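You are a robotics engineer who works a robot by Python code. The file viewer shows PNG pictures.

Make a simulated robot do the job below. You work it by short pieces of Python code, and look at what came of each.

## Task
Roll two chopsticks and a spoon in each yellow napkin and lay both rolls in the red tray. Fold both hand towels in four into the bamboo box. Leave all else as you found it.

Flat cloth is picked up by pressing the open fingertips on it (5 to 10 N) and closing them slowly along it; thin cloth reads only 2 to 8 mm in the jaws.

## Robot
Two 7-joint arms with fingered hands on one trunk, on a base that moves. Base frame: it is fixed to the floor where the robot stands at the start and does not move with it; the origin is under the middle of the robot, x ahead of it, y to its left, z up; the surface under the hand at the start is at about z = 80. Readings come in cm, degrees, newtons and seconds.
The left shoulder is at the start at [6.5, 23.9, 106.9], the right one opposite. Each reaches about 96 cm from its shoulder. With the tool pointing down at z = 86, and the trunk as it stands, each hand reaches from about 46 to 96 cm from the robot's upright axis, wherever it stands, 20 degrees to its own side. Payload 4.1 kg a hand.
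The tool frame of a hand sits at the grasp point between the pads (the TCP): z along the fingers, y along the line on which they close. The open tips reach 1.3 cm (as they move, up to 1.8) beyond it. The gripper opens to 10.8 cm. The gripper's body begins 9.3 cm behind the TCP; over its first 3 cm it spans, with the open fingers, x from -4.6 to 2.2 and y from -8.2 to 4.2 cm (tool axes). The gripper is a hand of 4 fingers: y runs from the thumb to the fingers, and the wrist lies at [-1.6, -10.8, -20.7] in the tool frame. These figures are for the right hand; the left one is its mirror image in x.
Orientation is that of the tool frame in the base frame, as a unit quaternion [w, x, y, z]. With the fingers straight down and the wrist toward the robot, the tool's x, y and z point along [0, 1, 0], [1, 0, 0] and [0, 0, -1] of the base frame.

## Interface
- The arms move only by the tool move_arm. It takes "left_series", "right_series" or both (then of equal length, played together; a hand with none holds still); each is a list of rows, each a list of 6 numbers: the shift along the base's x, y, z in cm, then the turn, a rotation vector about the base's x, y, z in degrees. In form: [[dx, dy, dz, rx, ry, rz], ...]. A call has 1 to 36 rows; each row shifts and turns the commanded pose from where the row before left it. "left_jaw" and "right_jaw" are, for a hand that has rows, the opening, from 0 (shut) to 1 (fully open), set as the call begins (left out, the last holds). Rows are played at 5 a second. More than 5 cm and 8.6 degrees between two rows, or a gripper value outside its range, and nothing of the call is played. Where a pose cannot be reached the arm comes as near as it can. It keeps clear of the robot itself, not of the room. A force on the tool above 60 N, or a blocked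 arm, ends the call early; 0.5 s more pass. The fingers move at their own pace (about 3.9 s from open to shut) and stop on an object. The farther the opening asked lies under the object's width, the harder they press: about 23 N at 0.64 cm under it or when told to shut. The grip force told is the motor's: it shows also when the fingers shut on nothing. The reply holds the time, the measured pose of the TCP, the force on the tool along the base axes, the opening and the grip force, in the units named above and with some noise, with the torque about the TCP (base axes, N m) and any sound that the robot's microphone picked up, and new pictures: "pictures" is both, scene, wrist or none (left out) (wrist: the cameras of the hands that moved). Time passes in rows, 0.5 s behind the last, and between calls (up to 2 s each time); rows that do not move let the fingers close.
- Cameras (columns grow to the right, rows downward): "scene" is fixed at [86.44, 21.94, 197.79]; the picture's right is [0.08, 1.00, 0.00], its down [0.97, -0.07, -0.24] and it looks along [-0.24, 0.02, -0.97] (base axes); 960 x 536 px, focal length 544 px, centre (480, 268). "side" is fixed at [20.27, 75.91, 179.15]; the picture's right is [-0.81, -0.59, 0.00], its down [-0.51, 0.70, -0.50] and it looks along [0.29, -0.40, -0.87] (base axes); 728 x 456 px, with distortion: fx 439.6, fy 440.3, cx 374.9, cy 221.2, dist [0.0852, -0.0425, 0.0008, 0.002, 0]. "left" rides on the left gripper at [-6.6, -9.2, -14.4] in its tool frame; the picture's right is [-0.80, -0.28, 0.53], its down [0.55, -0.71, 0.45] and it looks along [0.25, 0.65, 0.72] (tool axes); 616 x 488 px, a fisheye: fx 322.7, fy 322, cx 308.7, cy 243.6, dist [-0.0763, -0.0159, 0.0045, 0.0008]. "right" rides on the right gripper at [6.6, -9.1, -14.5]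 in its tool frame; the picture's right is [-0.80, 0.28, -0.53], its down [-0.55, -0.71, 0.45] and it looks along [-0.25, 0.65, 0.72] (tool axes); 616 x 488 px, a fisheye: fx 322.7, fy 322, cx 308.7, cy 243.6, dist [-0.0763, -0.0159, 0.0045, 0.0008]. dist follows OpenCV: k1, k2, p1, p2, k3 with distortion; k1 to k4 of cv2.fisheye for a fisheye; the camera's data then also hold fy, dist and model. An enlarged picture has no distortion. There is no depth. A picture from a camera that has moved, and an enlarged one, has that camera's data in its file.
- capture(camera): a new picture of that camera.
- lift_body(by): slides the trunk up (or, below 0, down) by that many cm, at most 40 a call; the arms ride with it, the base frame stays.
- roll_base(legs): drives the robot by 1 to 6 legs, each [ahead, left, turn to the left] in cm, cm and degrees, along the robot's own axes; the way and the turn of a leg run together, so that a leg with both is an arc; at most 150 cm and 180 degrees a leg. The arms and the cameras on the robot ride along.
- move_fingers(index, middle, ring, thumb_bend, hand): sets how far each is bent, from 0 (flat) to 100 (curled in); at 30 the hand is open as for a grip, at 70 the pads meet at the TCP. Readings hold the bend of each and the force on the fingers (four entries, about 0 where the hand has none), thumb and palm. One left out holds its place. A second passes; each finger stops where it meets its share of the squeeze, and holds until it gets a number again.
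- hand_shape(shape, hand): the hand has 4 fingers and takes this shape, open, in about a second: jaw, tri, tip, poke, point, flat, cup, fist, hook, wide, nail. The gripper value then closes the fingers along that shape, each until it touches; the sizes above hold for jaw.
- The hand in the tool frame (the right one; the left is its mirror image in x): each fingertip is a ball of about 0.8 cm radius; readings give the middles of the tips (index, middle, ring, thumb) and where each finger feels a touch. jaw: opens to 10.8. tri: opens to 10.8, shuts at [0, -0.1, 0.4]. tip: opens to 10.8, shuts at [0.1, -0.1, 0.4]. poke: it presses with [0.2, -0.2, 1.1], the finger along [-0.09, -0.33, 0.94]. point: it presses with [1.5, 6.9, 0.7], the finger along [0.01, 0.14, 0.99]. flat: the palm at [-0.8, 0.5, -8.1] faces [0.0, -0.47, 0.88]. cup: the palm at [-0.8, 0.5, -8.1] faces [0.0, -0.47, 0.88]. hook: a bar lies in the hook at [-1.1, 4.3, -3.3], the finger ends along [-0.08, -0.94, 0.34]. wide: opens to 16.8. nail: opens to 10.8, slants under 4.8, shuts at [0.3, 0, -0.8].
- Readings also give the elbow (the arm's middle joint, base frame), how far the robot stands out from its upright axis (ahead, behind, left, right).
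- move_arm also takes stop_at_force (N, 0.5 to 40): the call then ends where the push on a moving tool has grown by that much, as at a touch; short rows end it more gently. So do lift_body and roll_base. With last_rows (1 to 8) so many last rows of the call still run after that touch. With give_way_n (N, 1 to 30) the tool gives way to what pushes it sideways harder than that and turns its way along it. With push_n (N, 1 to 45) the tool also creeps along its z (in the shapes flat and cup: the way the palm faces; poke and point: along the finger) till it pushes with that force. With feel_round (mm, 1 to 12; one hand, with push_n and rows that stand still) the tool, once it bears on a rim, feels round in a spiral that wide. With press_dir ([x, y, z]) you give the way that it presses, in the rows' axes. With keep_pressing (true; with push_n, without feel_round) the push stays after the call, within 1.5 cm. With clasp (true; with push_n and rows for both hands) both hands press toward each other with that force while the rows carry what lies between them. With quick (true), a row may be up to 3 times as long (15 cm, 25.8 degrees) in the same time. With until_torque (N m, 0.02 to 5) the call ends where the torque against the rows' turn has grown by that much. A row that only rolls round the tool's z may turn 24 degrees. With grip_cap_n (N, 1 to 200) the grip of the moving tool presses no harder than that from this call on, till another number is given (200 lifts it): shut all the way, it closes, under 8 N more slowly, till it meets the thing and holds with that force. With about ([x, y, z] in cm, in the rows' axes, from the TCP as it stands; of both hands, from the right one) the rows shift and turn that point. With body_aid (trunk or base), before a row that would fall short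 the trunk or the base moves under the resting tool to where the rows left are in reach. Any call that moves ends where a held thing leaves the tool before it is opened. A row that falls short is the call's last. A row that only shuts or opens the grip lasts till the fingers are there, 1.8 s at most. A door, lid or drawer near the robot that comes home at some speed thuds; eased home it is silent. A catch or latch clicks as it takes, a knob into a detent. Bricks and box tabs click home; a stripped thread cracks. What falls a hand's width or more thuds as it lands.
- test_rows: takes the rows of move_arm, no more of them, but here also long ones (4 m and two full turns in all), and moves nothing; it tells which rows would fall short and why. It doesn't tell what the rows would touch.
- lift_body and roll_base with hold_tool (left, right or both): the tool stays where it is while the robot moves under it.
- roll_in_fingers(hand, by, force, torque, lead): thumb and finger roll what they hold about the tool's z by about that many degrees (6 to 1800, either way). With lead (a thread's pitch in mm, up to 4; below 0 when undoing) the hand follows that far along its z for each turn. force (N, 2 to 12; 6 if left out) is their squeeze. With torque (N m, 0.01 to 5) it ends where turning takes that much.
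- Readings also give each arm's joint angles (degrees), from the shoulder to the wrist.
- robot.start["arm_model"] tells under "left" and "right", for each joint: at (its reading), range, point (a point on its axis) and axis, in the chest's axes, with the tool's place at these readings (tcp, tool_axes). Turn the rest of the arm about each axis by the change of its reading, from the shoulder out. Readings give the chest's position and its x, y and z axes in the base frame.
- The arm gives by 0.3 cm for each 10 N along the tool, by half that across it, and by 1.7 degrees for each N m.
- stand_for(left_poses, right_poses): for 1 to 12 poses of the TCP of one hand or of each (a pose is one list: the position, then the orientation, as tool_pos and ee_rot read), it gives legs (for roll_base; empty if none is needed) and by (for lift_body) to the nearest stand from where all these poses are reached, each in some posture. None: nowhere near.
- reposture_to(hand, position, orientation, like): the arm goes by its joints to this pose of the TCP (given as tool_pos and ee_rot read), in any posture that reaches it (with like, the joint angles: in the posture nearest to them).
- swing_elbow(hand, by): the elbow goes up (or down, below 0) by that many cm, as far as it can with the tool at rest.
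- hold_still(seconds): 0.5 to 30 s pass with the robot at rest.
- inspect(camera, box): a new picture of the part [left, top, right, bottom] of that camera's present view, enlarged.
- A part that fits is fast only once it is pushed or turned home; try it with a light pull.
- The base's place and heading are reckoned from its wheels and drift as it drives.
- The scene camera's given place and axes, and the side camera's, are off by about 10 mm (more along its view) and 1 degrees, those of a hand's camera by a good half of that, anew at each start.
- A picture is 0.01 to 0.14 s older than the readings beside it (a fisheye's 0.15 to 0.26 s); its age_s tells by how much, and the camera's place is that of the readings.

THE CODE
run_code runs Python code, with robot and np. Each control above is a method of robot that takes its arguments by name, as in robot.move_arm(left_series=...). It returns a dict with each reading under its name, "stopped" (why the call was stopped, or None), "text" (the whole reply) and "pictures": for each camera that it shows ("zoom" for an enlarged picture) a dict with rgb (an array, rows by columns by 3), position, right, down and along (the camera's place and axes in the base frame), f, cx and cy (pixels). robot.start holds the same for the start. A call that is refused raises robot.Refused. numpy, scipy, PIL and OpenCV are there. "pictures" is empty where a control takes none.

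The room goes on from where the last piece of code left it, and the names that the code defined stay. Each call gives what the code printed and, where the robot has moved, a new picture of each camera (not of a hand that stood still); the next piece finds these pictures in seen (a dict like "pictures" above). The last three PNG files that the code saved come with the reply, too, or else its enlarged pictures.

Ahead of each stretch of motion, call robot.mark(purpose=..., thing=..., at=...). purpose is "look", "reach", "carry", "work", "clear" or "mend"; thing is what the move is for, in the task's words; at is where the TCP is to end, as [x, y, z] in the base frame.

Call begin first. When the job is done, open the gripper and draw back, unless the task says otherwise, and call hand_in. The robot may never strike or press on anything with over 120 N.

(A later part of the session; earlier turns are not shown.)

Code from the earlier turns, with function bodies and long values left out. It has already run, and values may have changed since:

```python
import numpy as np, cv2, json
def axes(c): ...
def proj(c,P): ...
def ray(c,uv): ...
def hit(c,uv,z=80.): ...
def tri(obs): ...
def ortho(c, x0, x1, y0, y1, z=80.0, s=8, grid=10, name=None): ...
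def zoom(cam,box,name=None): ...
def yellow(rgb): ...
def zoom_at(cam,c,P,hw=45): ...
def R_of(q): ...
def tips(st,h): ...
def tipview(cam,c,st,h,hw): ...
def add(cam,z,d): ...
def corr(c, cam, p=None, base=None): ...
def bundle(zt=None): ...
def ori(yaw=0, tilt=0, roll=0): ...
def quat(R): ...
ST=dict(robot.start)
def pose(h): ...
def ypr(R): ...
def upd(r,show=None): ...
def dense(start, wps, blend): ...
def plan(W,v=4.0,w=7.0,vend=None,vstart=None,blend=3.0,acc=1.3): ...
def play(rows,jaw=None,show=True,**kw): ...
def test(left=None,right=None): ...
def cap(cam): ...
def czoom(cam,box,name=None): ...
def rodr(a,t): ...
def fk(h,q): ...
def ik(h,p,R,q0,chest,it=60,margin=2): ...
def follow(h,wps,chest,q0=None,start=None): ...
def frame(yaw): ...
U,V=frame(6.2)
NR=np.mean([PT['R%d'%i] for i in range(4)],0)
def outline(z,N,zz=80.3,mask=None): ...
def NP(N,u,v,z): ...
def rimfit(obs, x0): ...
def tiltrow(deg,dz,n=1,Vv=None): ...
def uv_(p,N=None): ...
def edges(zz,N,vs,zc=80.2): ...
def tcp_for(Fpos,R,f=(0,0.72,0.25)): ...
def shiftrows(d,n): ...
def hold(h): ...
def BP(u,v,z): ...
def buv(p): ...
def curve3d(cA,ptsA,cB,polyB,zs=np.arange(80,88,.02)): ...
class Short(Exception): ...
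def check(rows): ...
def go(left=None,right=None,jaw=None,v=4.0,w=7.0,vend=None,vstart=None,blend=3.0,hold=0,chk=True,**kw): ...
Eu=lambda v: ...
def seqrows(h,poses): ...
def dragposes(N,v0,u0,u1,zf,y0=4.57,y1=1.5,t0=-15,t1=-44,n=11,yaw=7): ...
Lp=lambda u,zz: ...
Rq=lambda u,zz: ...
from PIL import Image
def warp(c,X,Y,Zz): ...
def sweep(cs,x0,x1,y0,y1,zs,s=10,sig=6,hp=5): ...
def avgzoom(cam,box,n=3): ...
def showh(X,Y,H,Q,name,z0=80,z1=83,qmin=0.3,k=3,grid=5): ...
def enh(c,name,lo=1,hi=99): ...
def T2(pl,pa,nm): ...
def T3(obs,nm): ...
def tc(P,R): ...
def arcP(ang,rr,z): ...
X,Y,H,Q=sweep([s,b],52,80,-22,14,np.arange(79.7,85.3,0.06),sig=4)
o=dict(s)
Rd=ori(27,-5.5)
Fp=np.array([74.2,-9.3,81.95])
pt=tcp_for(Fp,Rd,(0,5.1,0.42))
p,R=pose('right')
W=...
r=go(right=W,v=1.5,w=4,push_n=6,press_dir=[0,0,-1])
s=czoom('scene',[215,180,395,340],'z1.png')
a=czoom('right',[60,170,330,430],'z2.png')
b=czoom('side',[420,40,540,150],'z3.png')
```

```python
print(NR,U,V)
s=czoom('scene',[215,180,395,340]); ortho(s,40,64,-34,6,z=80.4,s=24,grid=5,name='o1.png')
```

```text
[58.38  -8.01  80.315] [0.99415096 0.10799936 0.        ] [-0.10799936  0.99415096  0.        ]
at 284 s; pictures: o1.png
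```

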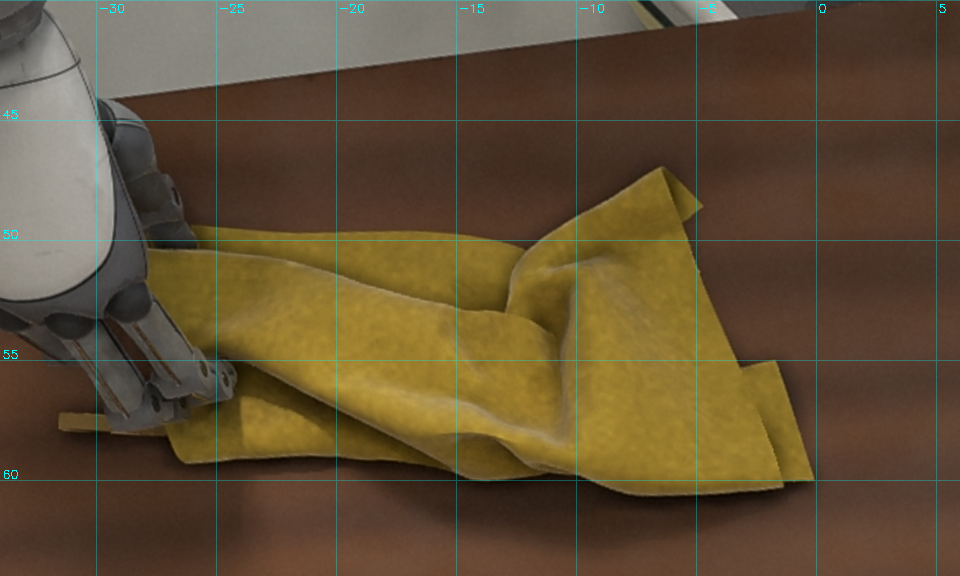

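```python
yT=7.39; UT=np.array([np.cos(np.radians(yT)),np.sin(np.radians(yT)),0]); VT=np.array([-UT[1],UT[0],0]); E0=np.array([40.48,0,0])
def TP(u,v,z): return E0+UT*u+VT*v+np.array([0,0,z])
def tuv(p): p=np.atleast_2d(np.array(p,float)); q=p-E0 if p.shape[1]==3 else np.c_[p,np.zeros(len(p))]-E0; return np.c_[q@UT,q@VT].round(2)
print(tuv(tips(ST,'right')), tuv([[50,-6.8,0],[47,-6.4,0],[48.6,-4.8,0],[60,0,0],[59.3,-26,0]]))
th=tips(ST,'right')[3]; tu,tv=tuv(th)[0]
poses=[]
n=8
for a_ in np.arange(1,n+1)/n:
    R=ori(7,-5.5-a_*9.5); y=-2.7-min(1,a_*1.25)*1.9
    poses.append((tcp_for(TP(tu+a_*(1.2-tu),tv-0.5*a_,th[2]),R,(-0.3,y,0.25)),R))
robot.mark(purpose='mend',thing='napkin 2: draw the outer flap to the table edge',at=[float(x) for x in poses[-1][0]])
r=play({'right':seqrows('right',poses)},jaw=0.72,push_n=5,press_dir=[0,0,-1])
print(tuv(tips(ST,'right')),tips(ST,'right')[:,2])
s=czoom('scene',[205,180,385,340],'z1.png'); a=czoom('right',[120,230,350,460],'z2.png'); b=czoom('side',[420,40,540,150],'z3.png')
```

```text
[[ 12.24 -26.46]
 [ 12.1  -28.44]
 [  8.02 -30.15]
 [  6.58 -27.58]] [[  8.57  -7.97]
 [  5.64  -7.19]
 [  7.44  -5.8 ]
 [ 19.36  -2.51]
 [ 15.32 -28.2 ]]
t 285.7 right [49.53, -26.93, 82.48] ypr [  7.1 -14.9  -0.5] F [1.7, -0.7, 10.1] w 7.77 g 0.1 ff [0.1, 0.0, 0.0, 0.1, 4.8, 0.1]
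[[ 10.11 -27.09]
 [ 10.05 -28.92]
 [  3.27 -30.55]
 [  1.16 -28.41]] [83.27911172 83.25070916 88.10157156 80.90609929]
at 286 s; pictures: scene, right, side, z1.png, z2.png, z3.png
```

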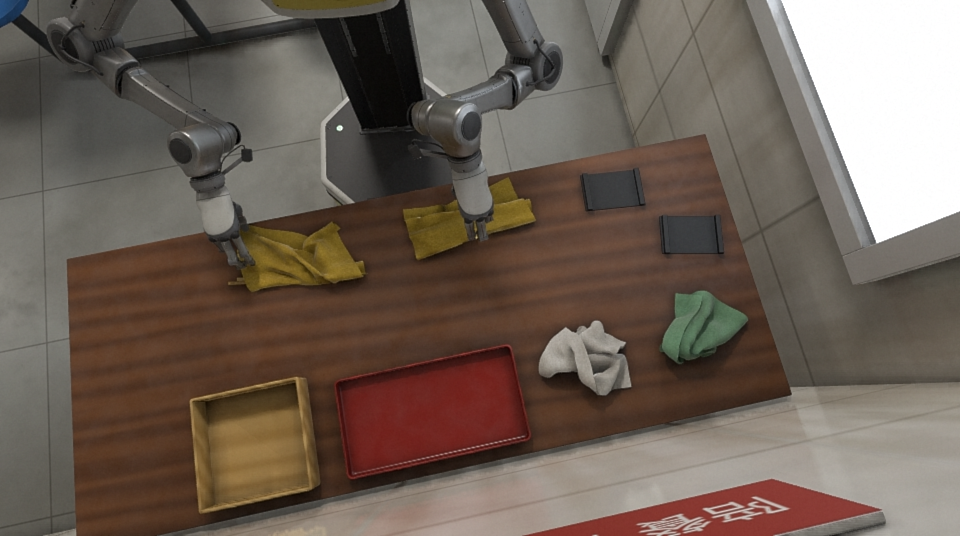

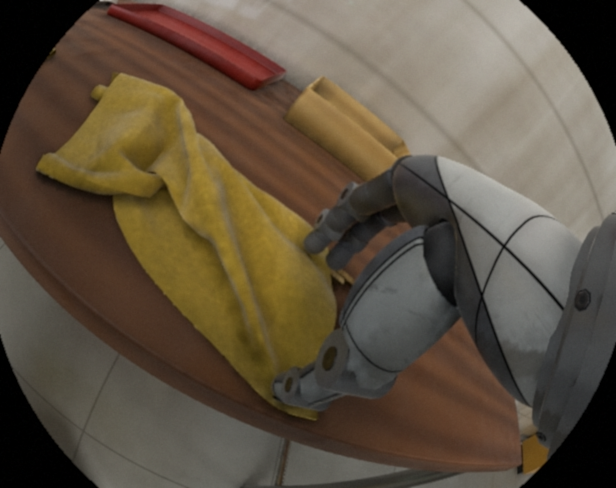

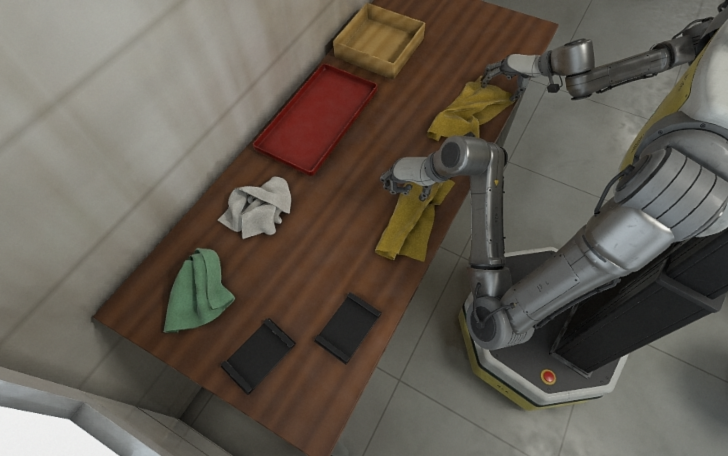

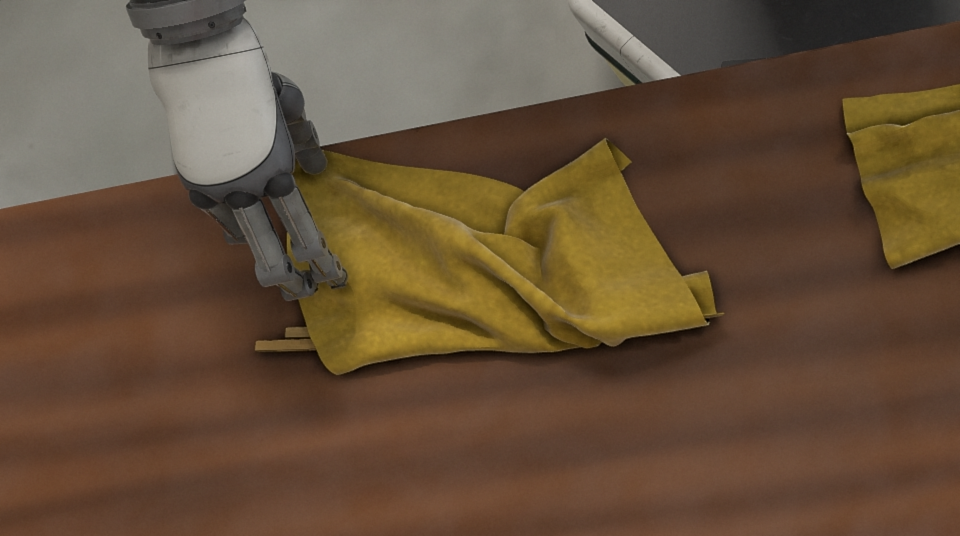

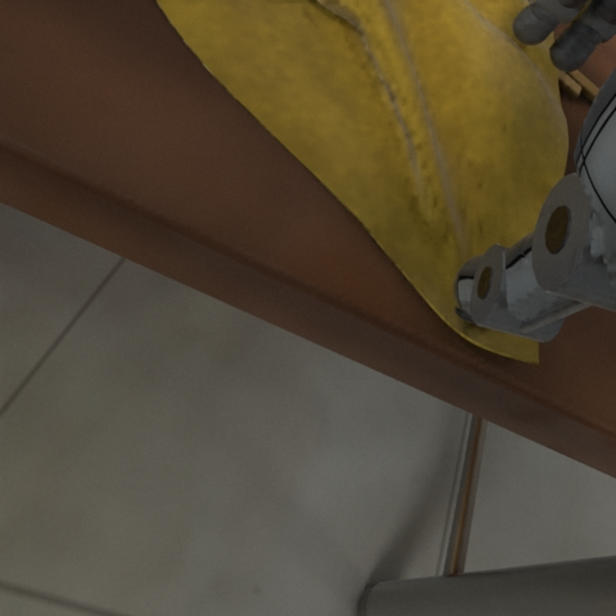

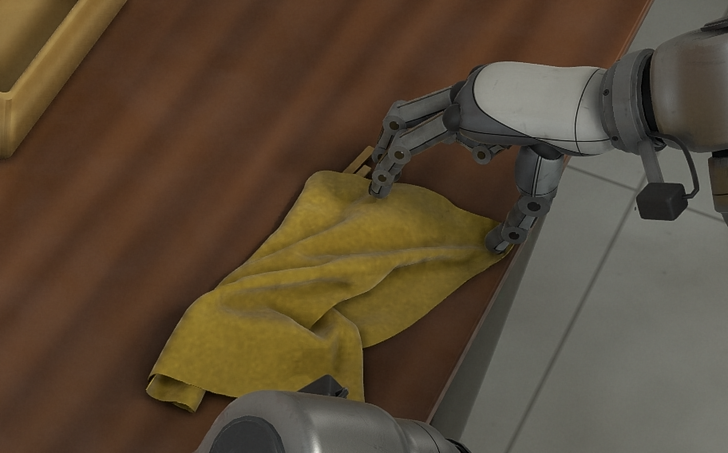

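```python
print('left corner',tuv(hit(s,(606,139),80.8)),tuv(hit(s,(628,190),80.8)),tuv(hit(s,(523,192),80.8)), 'right corner',tuv(hit(a,(538,362),80.2)),tuv(hit(a,(570,180),81)))
def dragT(v0,v1,u0,u1,zf,y0=4.57,y1=1.5,t0=-15,t1=-44,n=11,yaw=7.4):
    out=[]
    for a_ in np.arange(1,n+1)/n:
        R=ori(yaw,t0+a_*(t1-t0)); out.append((tcp_for(TP(u0+a_*(u1-u0),v0+a_*(v1-v0),zf),R,(0,y0+a_*(y1-y0),0.42)),R))
    return out
R15=ori(7.4,-15)
def fpose(u,v,z): return (tcp_for(TP(u,v,z),R15,(0,4.57,0.42)),R15)
vL,vR=-8.8,-28.0; uL,uR=7.2,3.0
p,R=pose('right')
WL=[(np.array([46.5,6,90.5]),ori(10,-9)),fpose(uL,vL,85.5),fpose(uL,vL,83.0)]
WR=[(p+[0,0,1.6],R15),fpose(uR,vR,85.0),fpose(uR,vR,82.0)]
cL=dragT(vL,-6,uL,0.2,80.9); cR=dragT(vR,vR,uR,0.2,80.9)
chest=np.array(ST['chest position'])
follow('left',WL+[cL[-1]],chest); follow('right',WR+[cR[-1]],chest)
```

```text
left corner [[ 3.51 -8.8 ]] [[ 7.37 -7.87]] [[  6.05 -14.79]] right corner [[  0.15 -31.04]] [[  6.36 -31.08]]
   left [46.5  6.  90.5] [10. -9. -0.] err 0.0 [  15.   13.  -56.  128.  -25. -107.   61.] elbow [19. 29. 90.]
   left [44.26675843 -8.38336236 84.72288581] [  7.4 -15.   -0. ] err 0.0 [  16.    0.  -71.  105.  -37. -100.   74.] elbow [19. 21. 89.]
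   left [44.26675843 -8.38336236 82.22288581] [  7.4 -15.   -0. ] err 0.0 [ 15.   1. -72. 102. -37. -97.  77.] elbow [18. 21. 89.]
   left [40.09072449 -6.10098591 80.16013516] [  7.4 -44.    0. ] err 0.0 [ 12.   8. -87.  91. -68. -95.  98.] elbow [16. 26. 88.]
   right [ 49.53 -26.93  84.08] [  7.4 -15.   -0. ] err 0.0 [  0.  54. -43. 128.  -8. -55.  63.] elbow [  9. -54. 101.]
   right [ 42.57119749 -27.96409455  84.22288581] [  7.4 -15.   -0. ] err 0.0 [-11.  56. -41. 134. -16. -53.  65.] elbow [  3. -55. 103.]
   right [ 42.57119749 -27.96409455  81.22288581] [  7.4 -15.   -0. ] err 0.0 [-12.  54. -41. 129. -19. -49.  66.] elbow [  2. -54. 102.]
   right [ 42.92041983 -27.91824569  80.16013516] [  7.4 -44.    0. ] err 0.0 [-32.   7.  -2. 108. -67.  13.  72.] elbow [-11. -27.  92.]
at 286 s; pictures: none, as the robot has not moved
```

```python
vL,vR=-9.7,-29.1; uL,uR=6.6,3.1
WL=[(np.array([45.5,6,90.5]),ori(10,-9)),fpose(uL,vL,86.0),fpose(uL,vL,82.0)]
WR=[(p+[0,0,1.6],R15),fpose(uR,vR,85.0),fpose(uR,vR,82.0)]
robot.mark(purpose='reach',thing='napkin 2: corners of the outer flap',at=[float(x) for x in WR[-1][0]])
r=go(left=WL,right=WR,jaw=0.72,v=3.5)
for h in ('left','right'): print(tuv(tips(ST,h)),tips(ST,h)[:,2].round(2),ST[h+'_joint angles'])
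l=czoom('left',[230,190,430,390],'z1.png'); a=czoom('right',[190,190,390,390],'z2.png')
```

```text
t 289.4 left [43.86, -9.31, 81.24] ypr [  7.5 -15.   -0.2] F [1.5, -0.8, 2.1] w 7.8 g 0.0 ff [0.0, 0.0, 0.0, 0.0, 0.1, 0.1]
t 289.4 right [42.85, -29.1, 80.89] ypr [  7.4 -15.1   0.1] F [-3.5, 0.3, 1.6] w 7.68 g 0.0 ff [0.0, 0.0, 0.1, 0.1, 0.1, 0.0]
[[  6.76 -10.53]
 [  6.84  -8.74]
 [ -0.12  -6.93]
 [ -2.32  -9.24]] [82.06 82.07 86.6  79.74] [14.6, 0.4, -72.5, 100.4, -38.4, -95.7, 77.9]
[[  3.2  -28.35]
 [  3.15 -30.18]
 [ -3.63 -31.92]
 [ -5.84 -29.75]] [81.71 81.67 86.48 79.5 ] [-13.7, 54.2, -39.0, 128.5, -17.8, -46.7, 65.1]
at 289 s; pictures: scene, right, left, side, z1.png, z2.png
```

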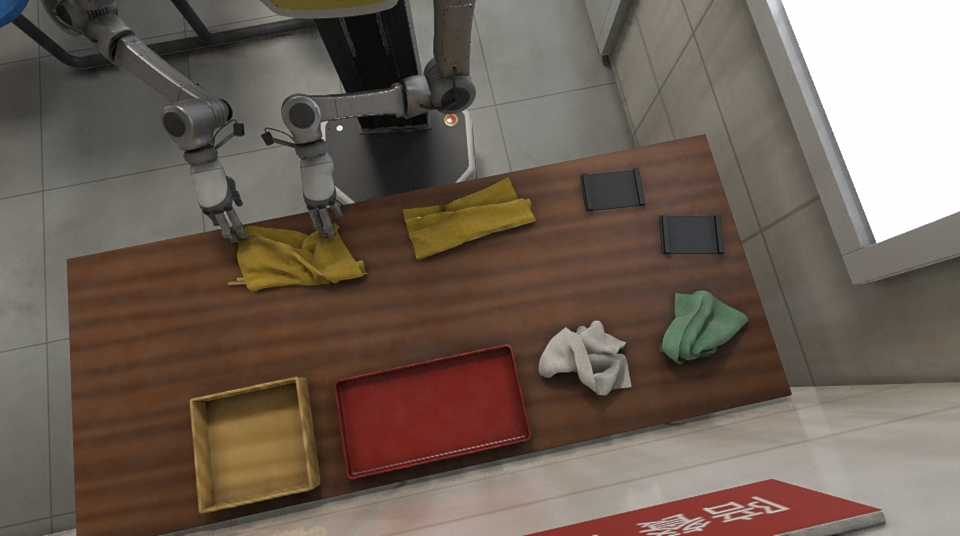

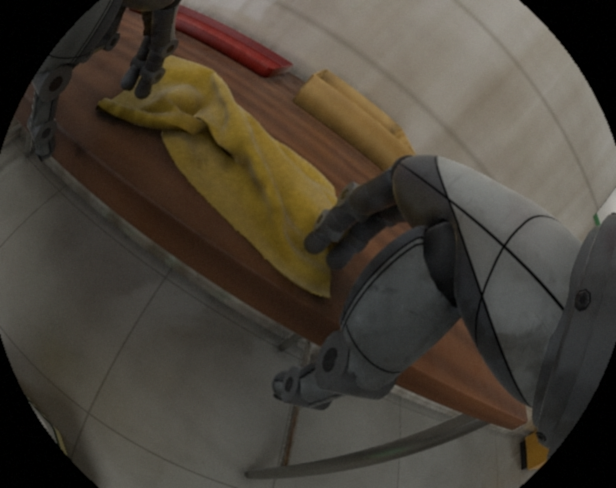

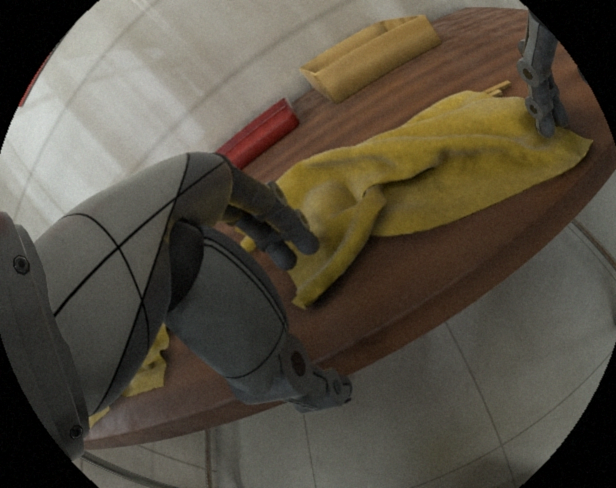

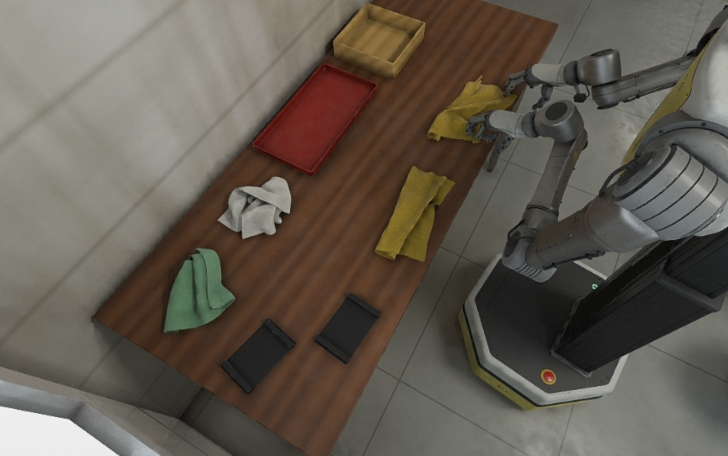

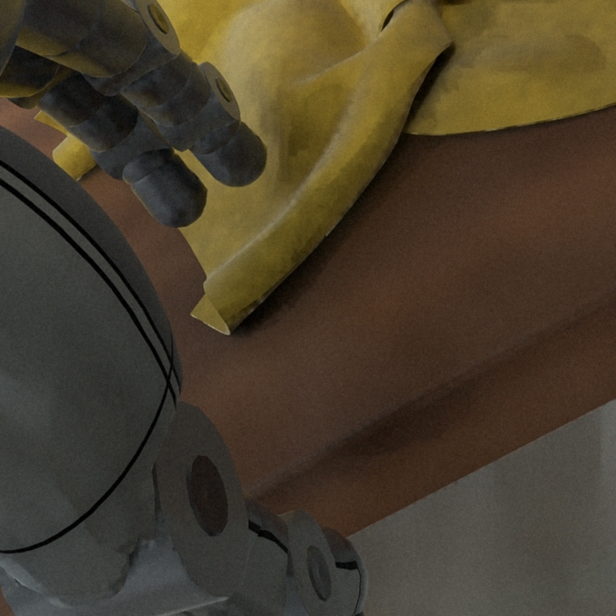

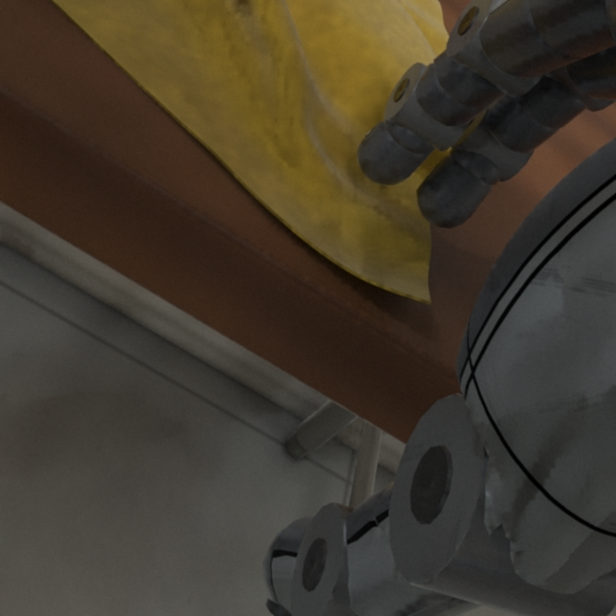

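```python
robot.mark(purpose='mend',thing='napkin 2: grip the outer flap at the table edge',at=[43.1,-29.0,81.0])
r=play({'left':shiftrows([0,0,-1.2],2),'right':shiftrows([0,0,-0.85],2)})
for h in ('left','right'): print(tuv(tips(ST,h))[:2],tips(ST,h)[:,2].round(2))
zl=tips(ST,'left')[:2,2].mean(); zr=tips(ST,'right')[:2,2].mean()
cL=dragT(vL,-6.7,uL+0.15,0.2,zl); cR=dragT(vR,vR,uR,0.2,zr)
rows={'left':seqrows('left',cL),'right':seqrows('right',cR)}
print(check(rows))
r=play(rows,jaw=0.145,push_n=6,press_dir=[0,0,-1])
for h in ('left','right'): print(tuv(tips(ST,h)),tips(ST,h)[:,2].round(2),ST[h+'_joint angles'])
l=czoom('left',[230,210,430,410],'z1.png'); a=czoom('right',[190,210,390,410],'z2.png')
```

```text
t 290.3 left [43.79, -9.37, 80.09] ypr [  7.5 -15.   -0.2] F [0.9, 0.2, 2.4] w 7.8 g 0.0 ff [0.0, 0.1, 0.0, 0.0, 0.0, 0.0]
t 290.3 right [42.9, -29.05, 80.12] ypr [  7.4 -15.1   0.1] F [-2.5, 0.0, 2.2] w 7.71 g 0.1 ff [0.0, 0.0, 0.0, 0.0, 0.1, 0.1]
[[  6.68 -10.58]
 [  6.73  -8.78]] [80.91 80.95 85.45 78.59]
[[  3.26 -28.31]
 [  3.21 -30.14]] [80.94 80.9  85.71 78.73]
None
t 293.1 left [40.19, -6.77, 80.34] ypr [  7.1 -44.    0.2] F [-0.1, -1.0, 4.6] w 1.68 g 6.5 ff [0.0, 0.0, 0.1, 0.0, 0.0, 0.1]
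t 293.1 right [43.04, -28.96, 80.26] ypr [  7.6 -43.9  -0. ] F [-1.0, -1.3, 2.1] w 1.51 g 4.5 ff [0.1, 0.0, 0.0, 0.0, 0.0, 0.1]
[[-0.01 -7.63]
 [ 0.05 -5.73]
 [-6.01 -3.97]
 [-1.77 -6.71]] [80.95 81.12 84.34 79.57] [11.8, 6.9, -86.3, 89.7, -68.7, -94.5, 97.3]
[[ -0.19 -28.27]
 [ -0.23 -29.94]
 [ -6.14 -31.75]
 [ -1.51 -28.92]] [81.03 80.86 84.44 80.12] [-31.8, 11.3, -5.5, 108.8, -55.6, 8.8, 63.6]
at 294 s; pictures: scene, right, left, side, z1.png, z2.png
```

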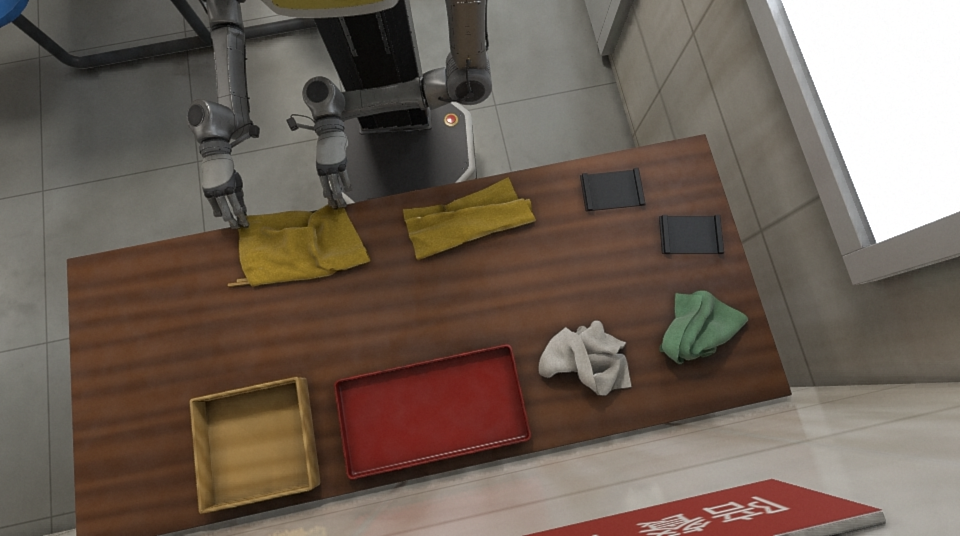

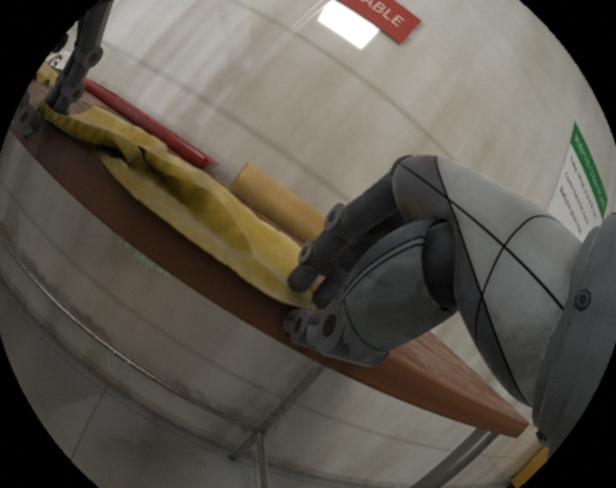

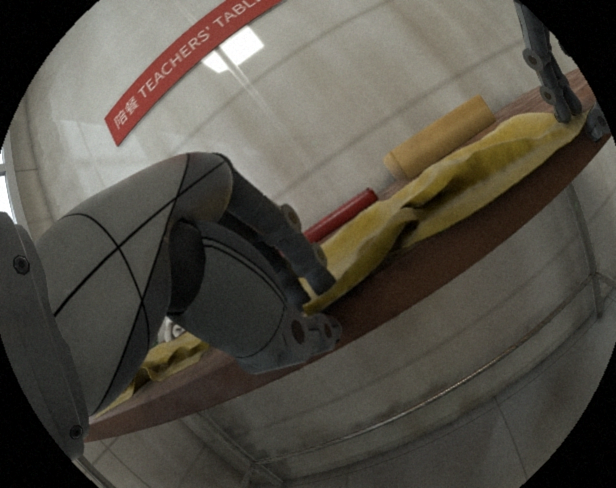

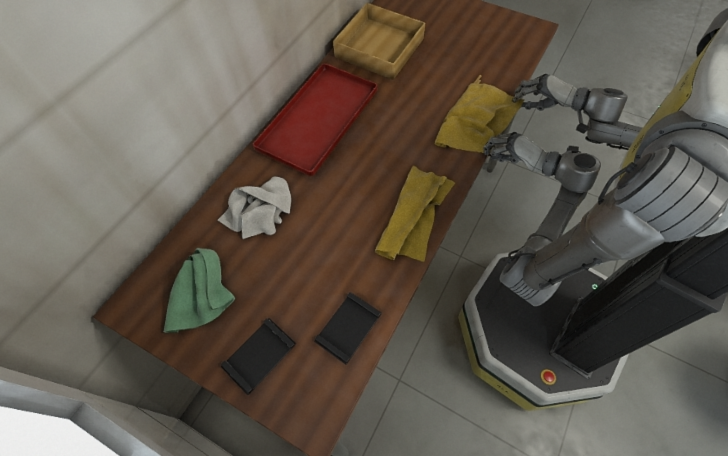

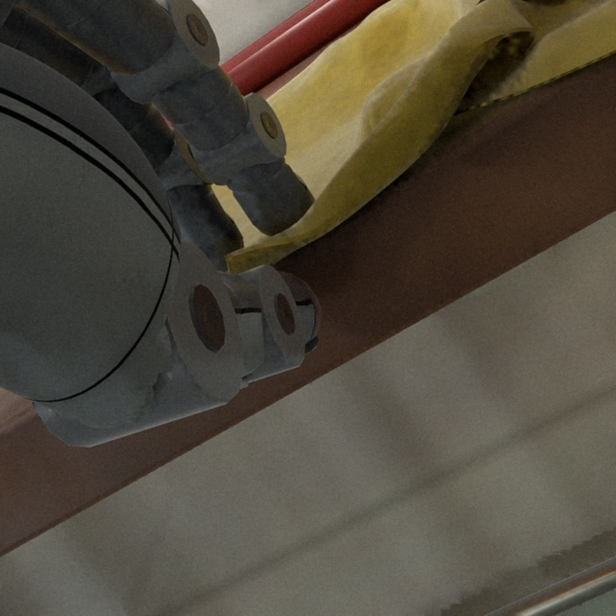

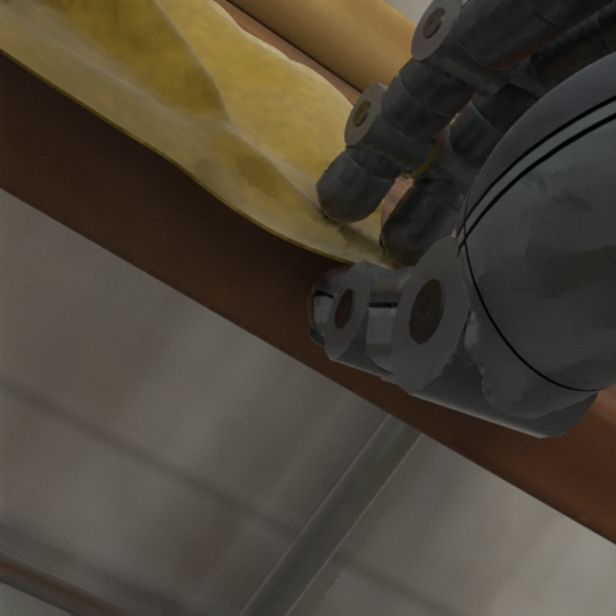

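```python
rows=[[0,0,0,0,0,0]]+[[-0.03,0,0.18,0,0,0]]*4+[[0,0,0,0,0,0]]*1
r=play({'left':rows,'right':rows},jaw=0,grip_cap_n=12)
for h in ('left','right'): print(tuv(tips(ST,h)),tips(ST,h)[:,2].round(2))
l=czoom('left',[230,210,430,410],'z1.png'); a=czoom('right',[190,210,390,410],'z2.png'); s=czoom('scene',[205,170,385,330]); ortho(s,38,62,-34,6,z=80.6,s=24,grid=5,name='o1.png')
```

```text
t 297.2 left [40.13, -6.74, 81.04] ypr [  7.2 -43.9   0.3] F [-0.9, -1.6, 4.2] w 0.0 g 12.1 ff [0.0, 0.0, 0.0, 0.0, 0.0, 0.1]
t 297.2 right [42.91, -29.03, 80.95] ypr [  7.5 -43.8   0.2] F [-2.8, 0.0, 1.4] w 0.87 g 12.3 ff [0.0, 0.0, 0.0, 0.1, 0.0, 0.0]
[[-0.58 -7.79]
 [-0.85 -5.68]
 [-6.38 -3.96]
 [-1.4  -6.73]] [81.04 81.04 85.68 80.31]
[[ -0.33 -28.26]
 [ -0.68 -30.07]
 [ -6.47 -31.9 ]
 [ -1.46 -28.92]] [81.56 81.26 85.81 80.78]
at 297 s; pictures: scene, right, left, side, z1.png, z2.png, o1.png
```

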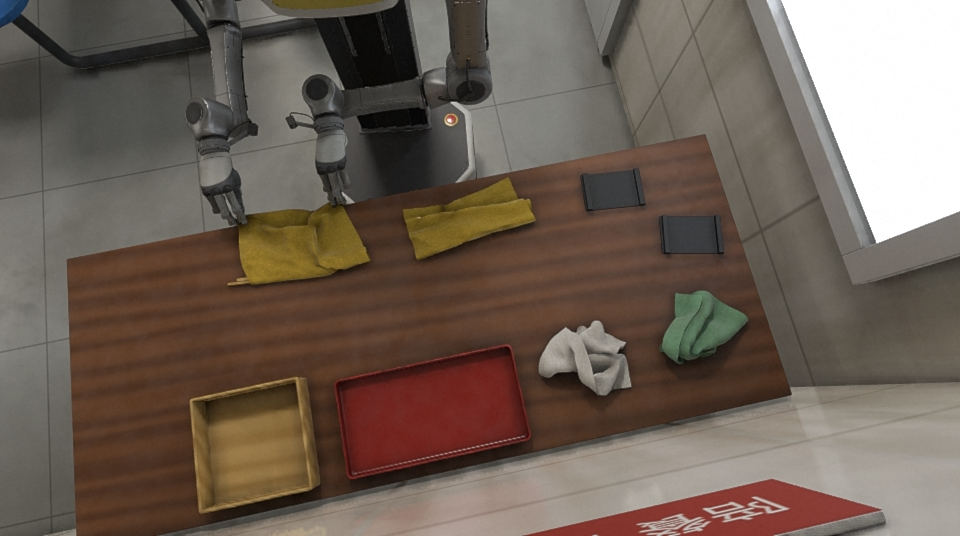

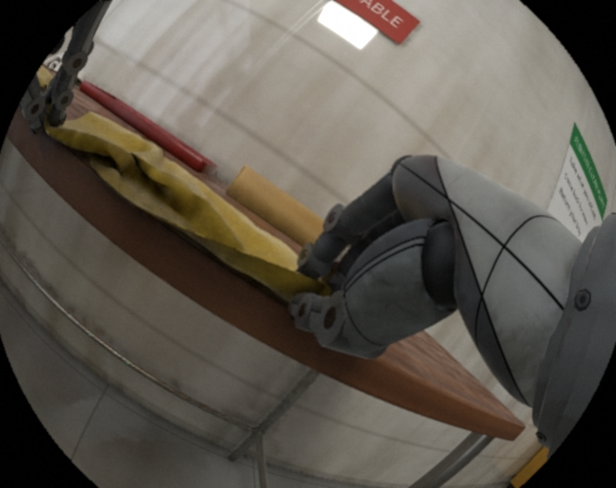

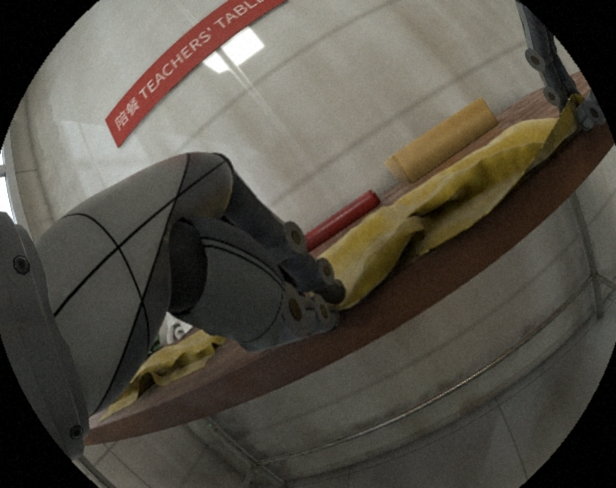

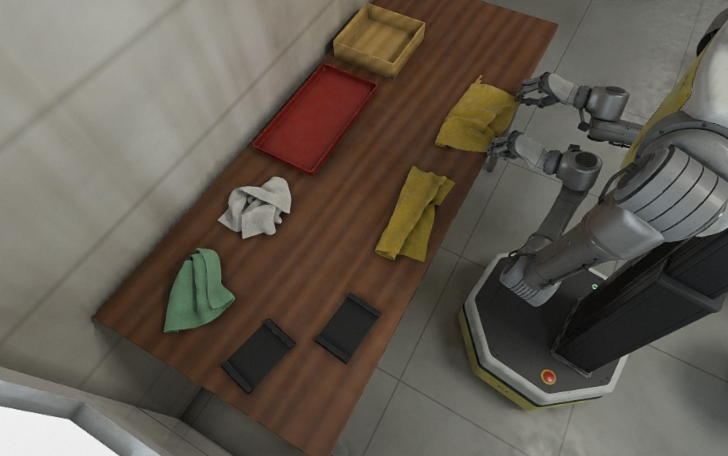

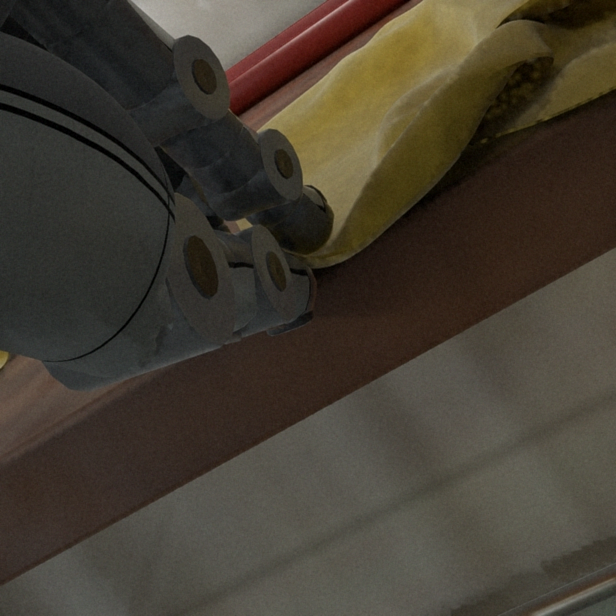

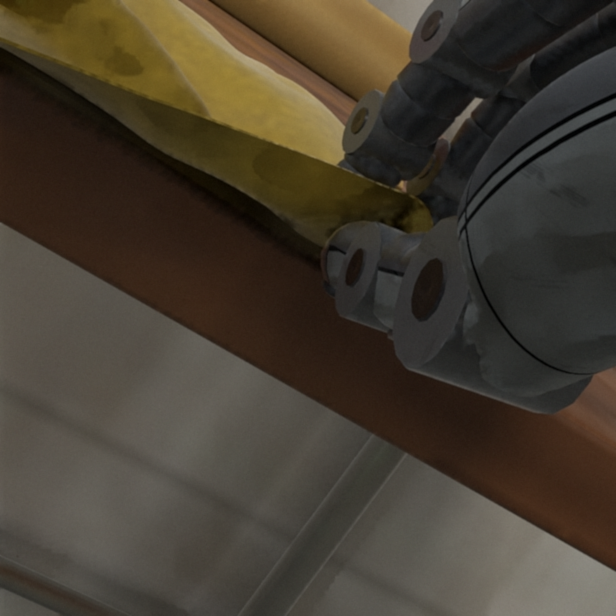

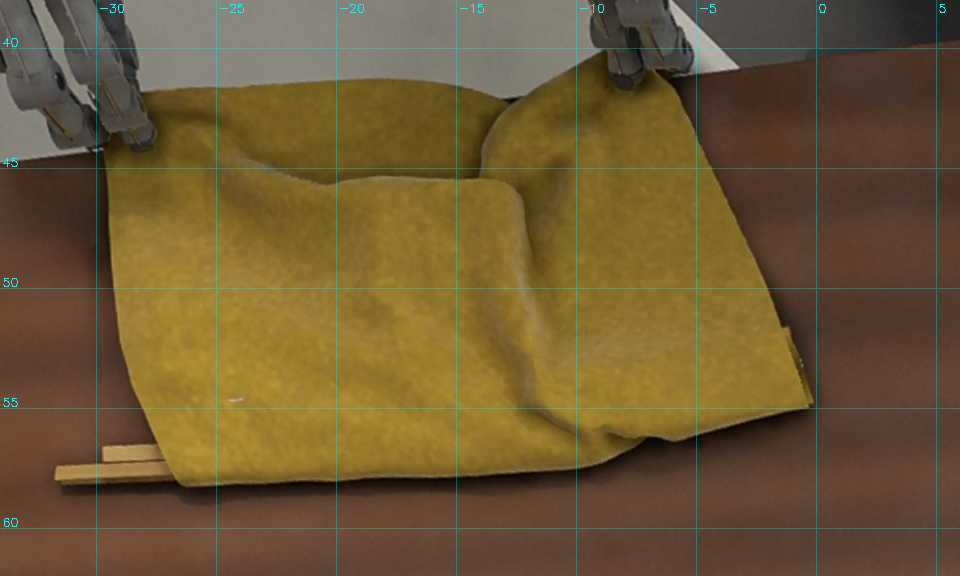

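```python
def arcW(v0,v1,uc,rad,angs,tilts,z0=80.8):
    W=[]
    for k,(an,tl) in enumerate(zip(angs,tilts)):
        R=ori(7.4,tl); v=v0+(v1-v0)*min(1,(k+1)/max(1,len(angs)-1))
        W.append((tc(TP(uc-rad*np.cos(np.radians(an)),v,z0+rad*np.sin(np.radians(an))),R),R))
    return W
angs=[18,45,75,105]; tl=[-40,-28,-14,0]
WL=arcW(-6.7,-4.2,14.0,13.8,angs,tl); WR=arcW(-29,-29,14.0,13.8,angs,tl)
robot.mark(purpose='mend',thing='napkin 2: open the outer flap',at=[float(x) for x in WR[-1][0]])
r=go(left=WL,right=WR,v=2.6,w=6,hold=1)
l=czoom('left',[270,230,520,470],'z1.png'); a=czoom('right',[100,230,350,470],'z2.png'); s=czoom('scene',[205,170,385,330],'z3.png')
```

```text
t 300.1 left [58.79, -1.92, 94.56] ypr [ 7.5 -0.2 -0. ] F [1.8, -0.1, 1.0] w 0.0 g 11.8 ff [0.0, 0.0, 0.0, 0.0, 0.0, 0.1]
t 300.1 right [61.94, -26.46, 94.52] ypr [ 7.4 -0.2 -0.1] F [0.9, 1.4, -1.1] w 0.87 g 12.2 ff [0.0, 0.0, 0.0, 0.0, 0.1, 0.0]
at 301 s; pictures: scene, right, left, side, z1.png, z2.png, z3.png
```

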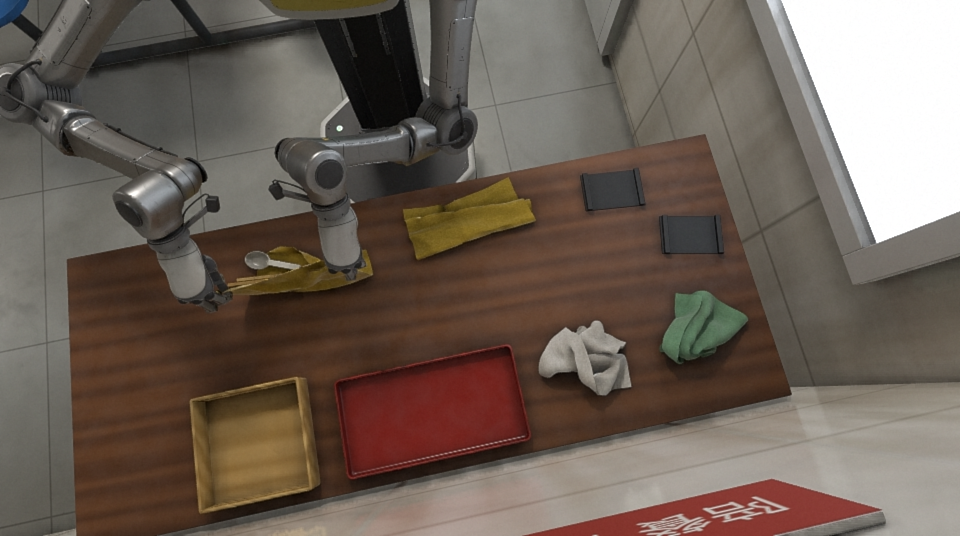

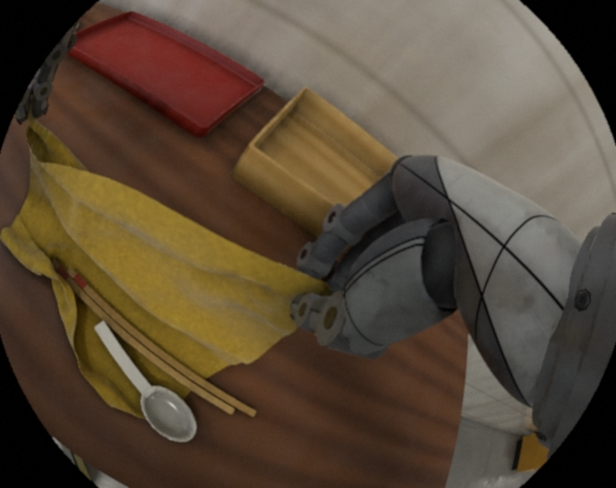

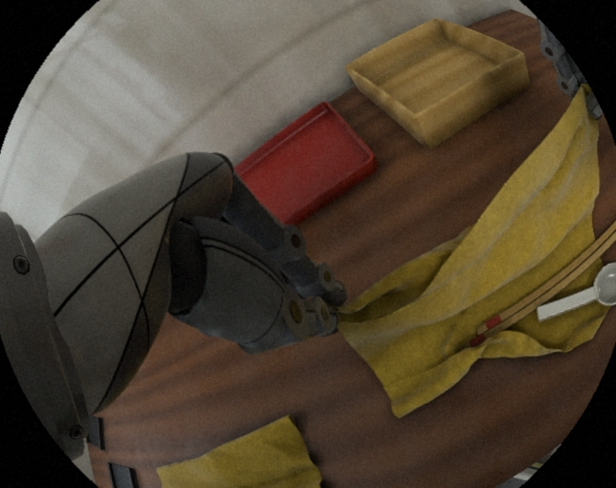

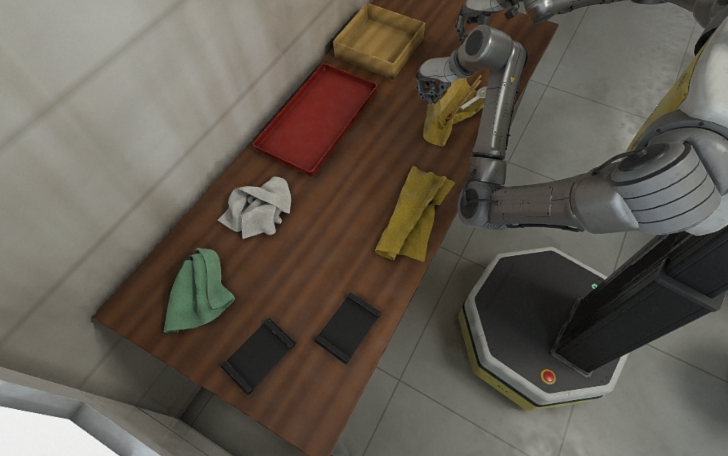

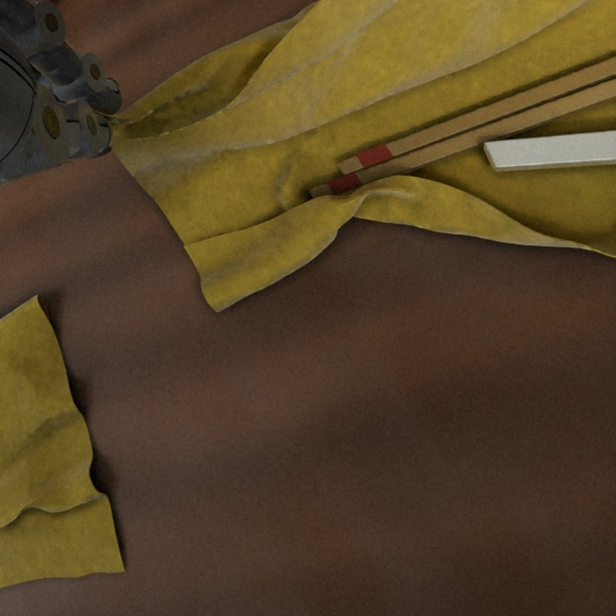

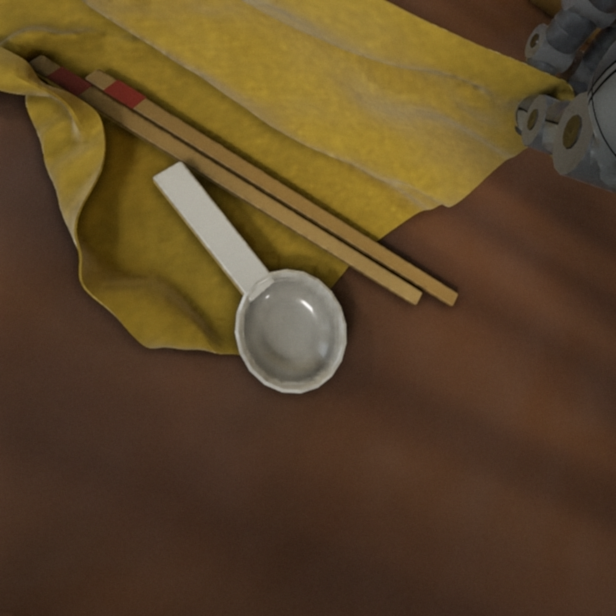

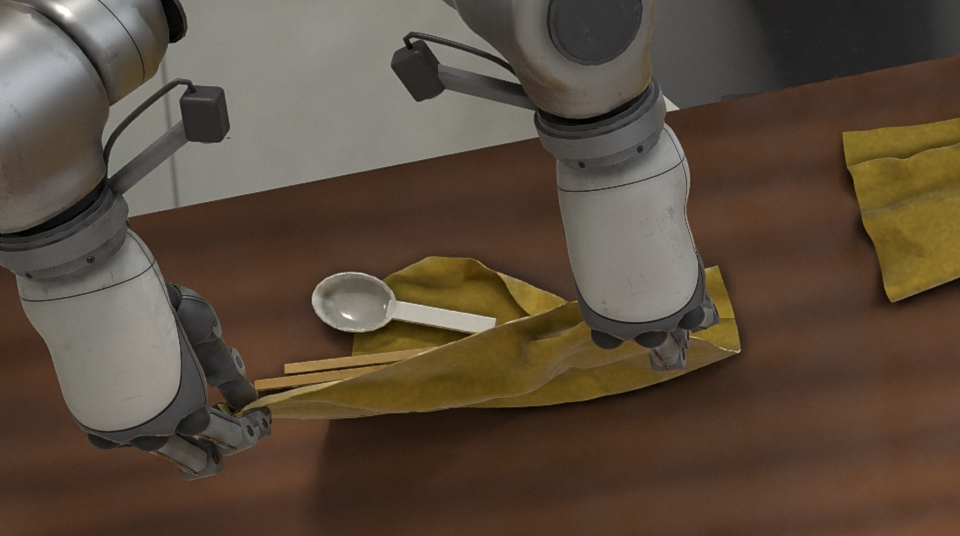

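```python
R0=ori(7.4,0); Rm=ori(7.4,-12)
robot.mark(purpose='mend',thing='napkin 2: draw it out from under the cutlery',at=[float(x) for x in TP(24,-29,111)])
r=go(left=[(tc(TP(21,-4.0,101.5),Rm),Rm)],right=[(tc(TP(21,-28.8,101),Rm),Rm)],v=1.3,hold=1)
s=czoom('scene',[205,180,385,340],'z3.png'); a=czoom('right',[60,280,260,470],'z2.png')
```

```text
t 303.1 left [62.16, -1.14, 101.97] ypr [  7.4 -11.9  -0.1] F [2.9, -1.2, 0.6] w 0.0 g 11.8 ff [0.1, 0.0, 0.0, 0.0, 0.0, 0.1]
t 303.1 right [65.41, -25.77, 101.41] ypr [  7.4 -12.1  -0.1] F [-1.8, -0.4, -0.4] w 0.87 g 11.4 ff [0.0, 0.0, 0.0, 0.1, 0.0, 0.1]
at 303 s; pictures: scene, right, left, side, z3.png, z2.png
```

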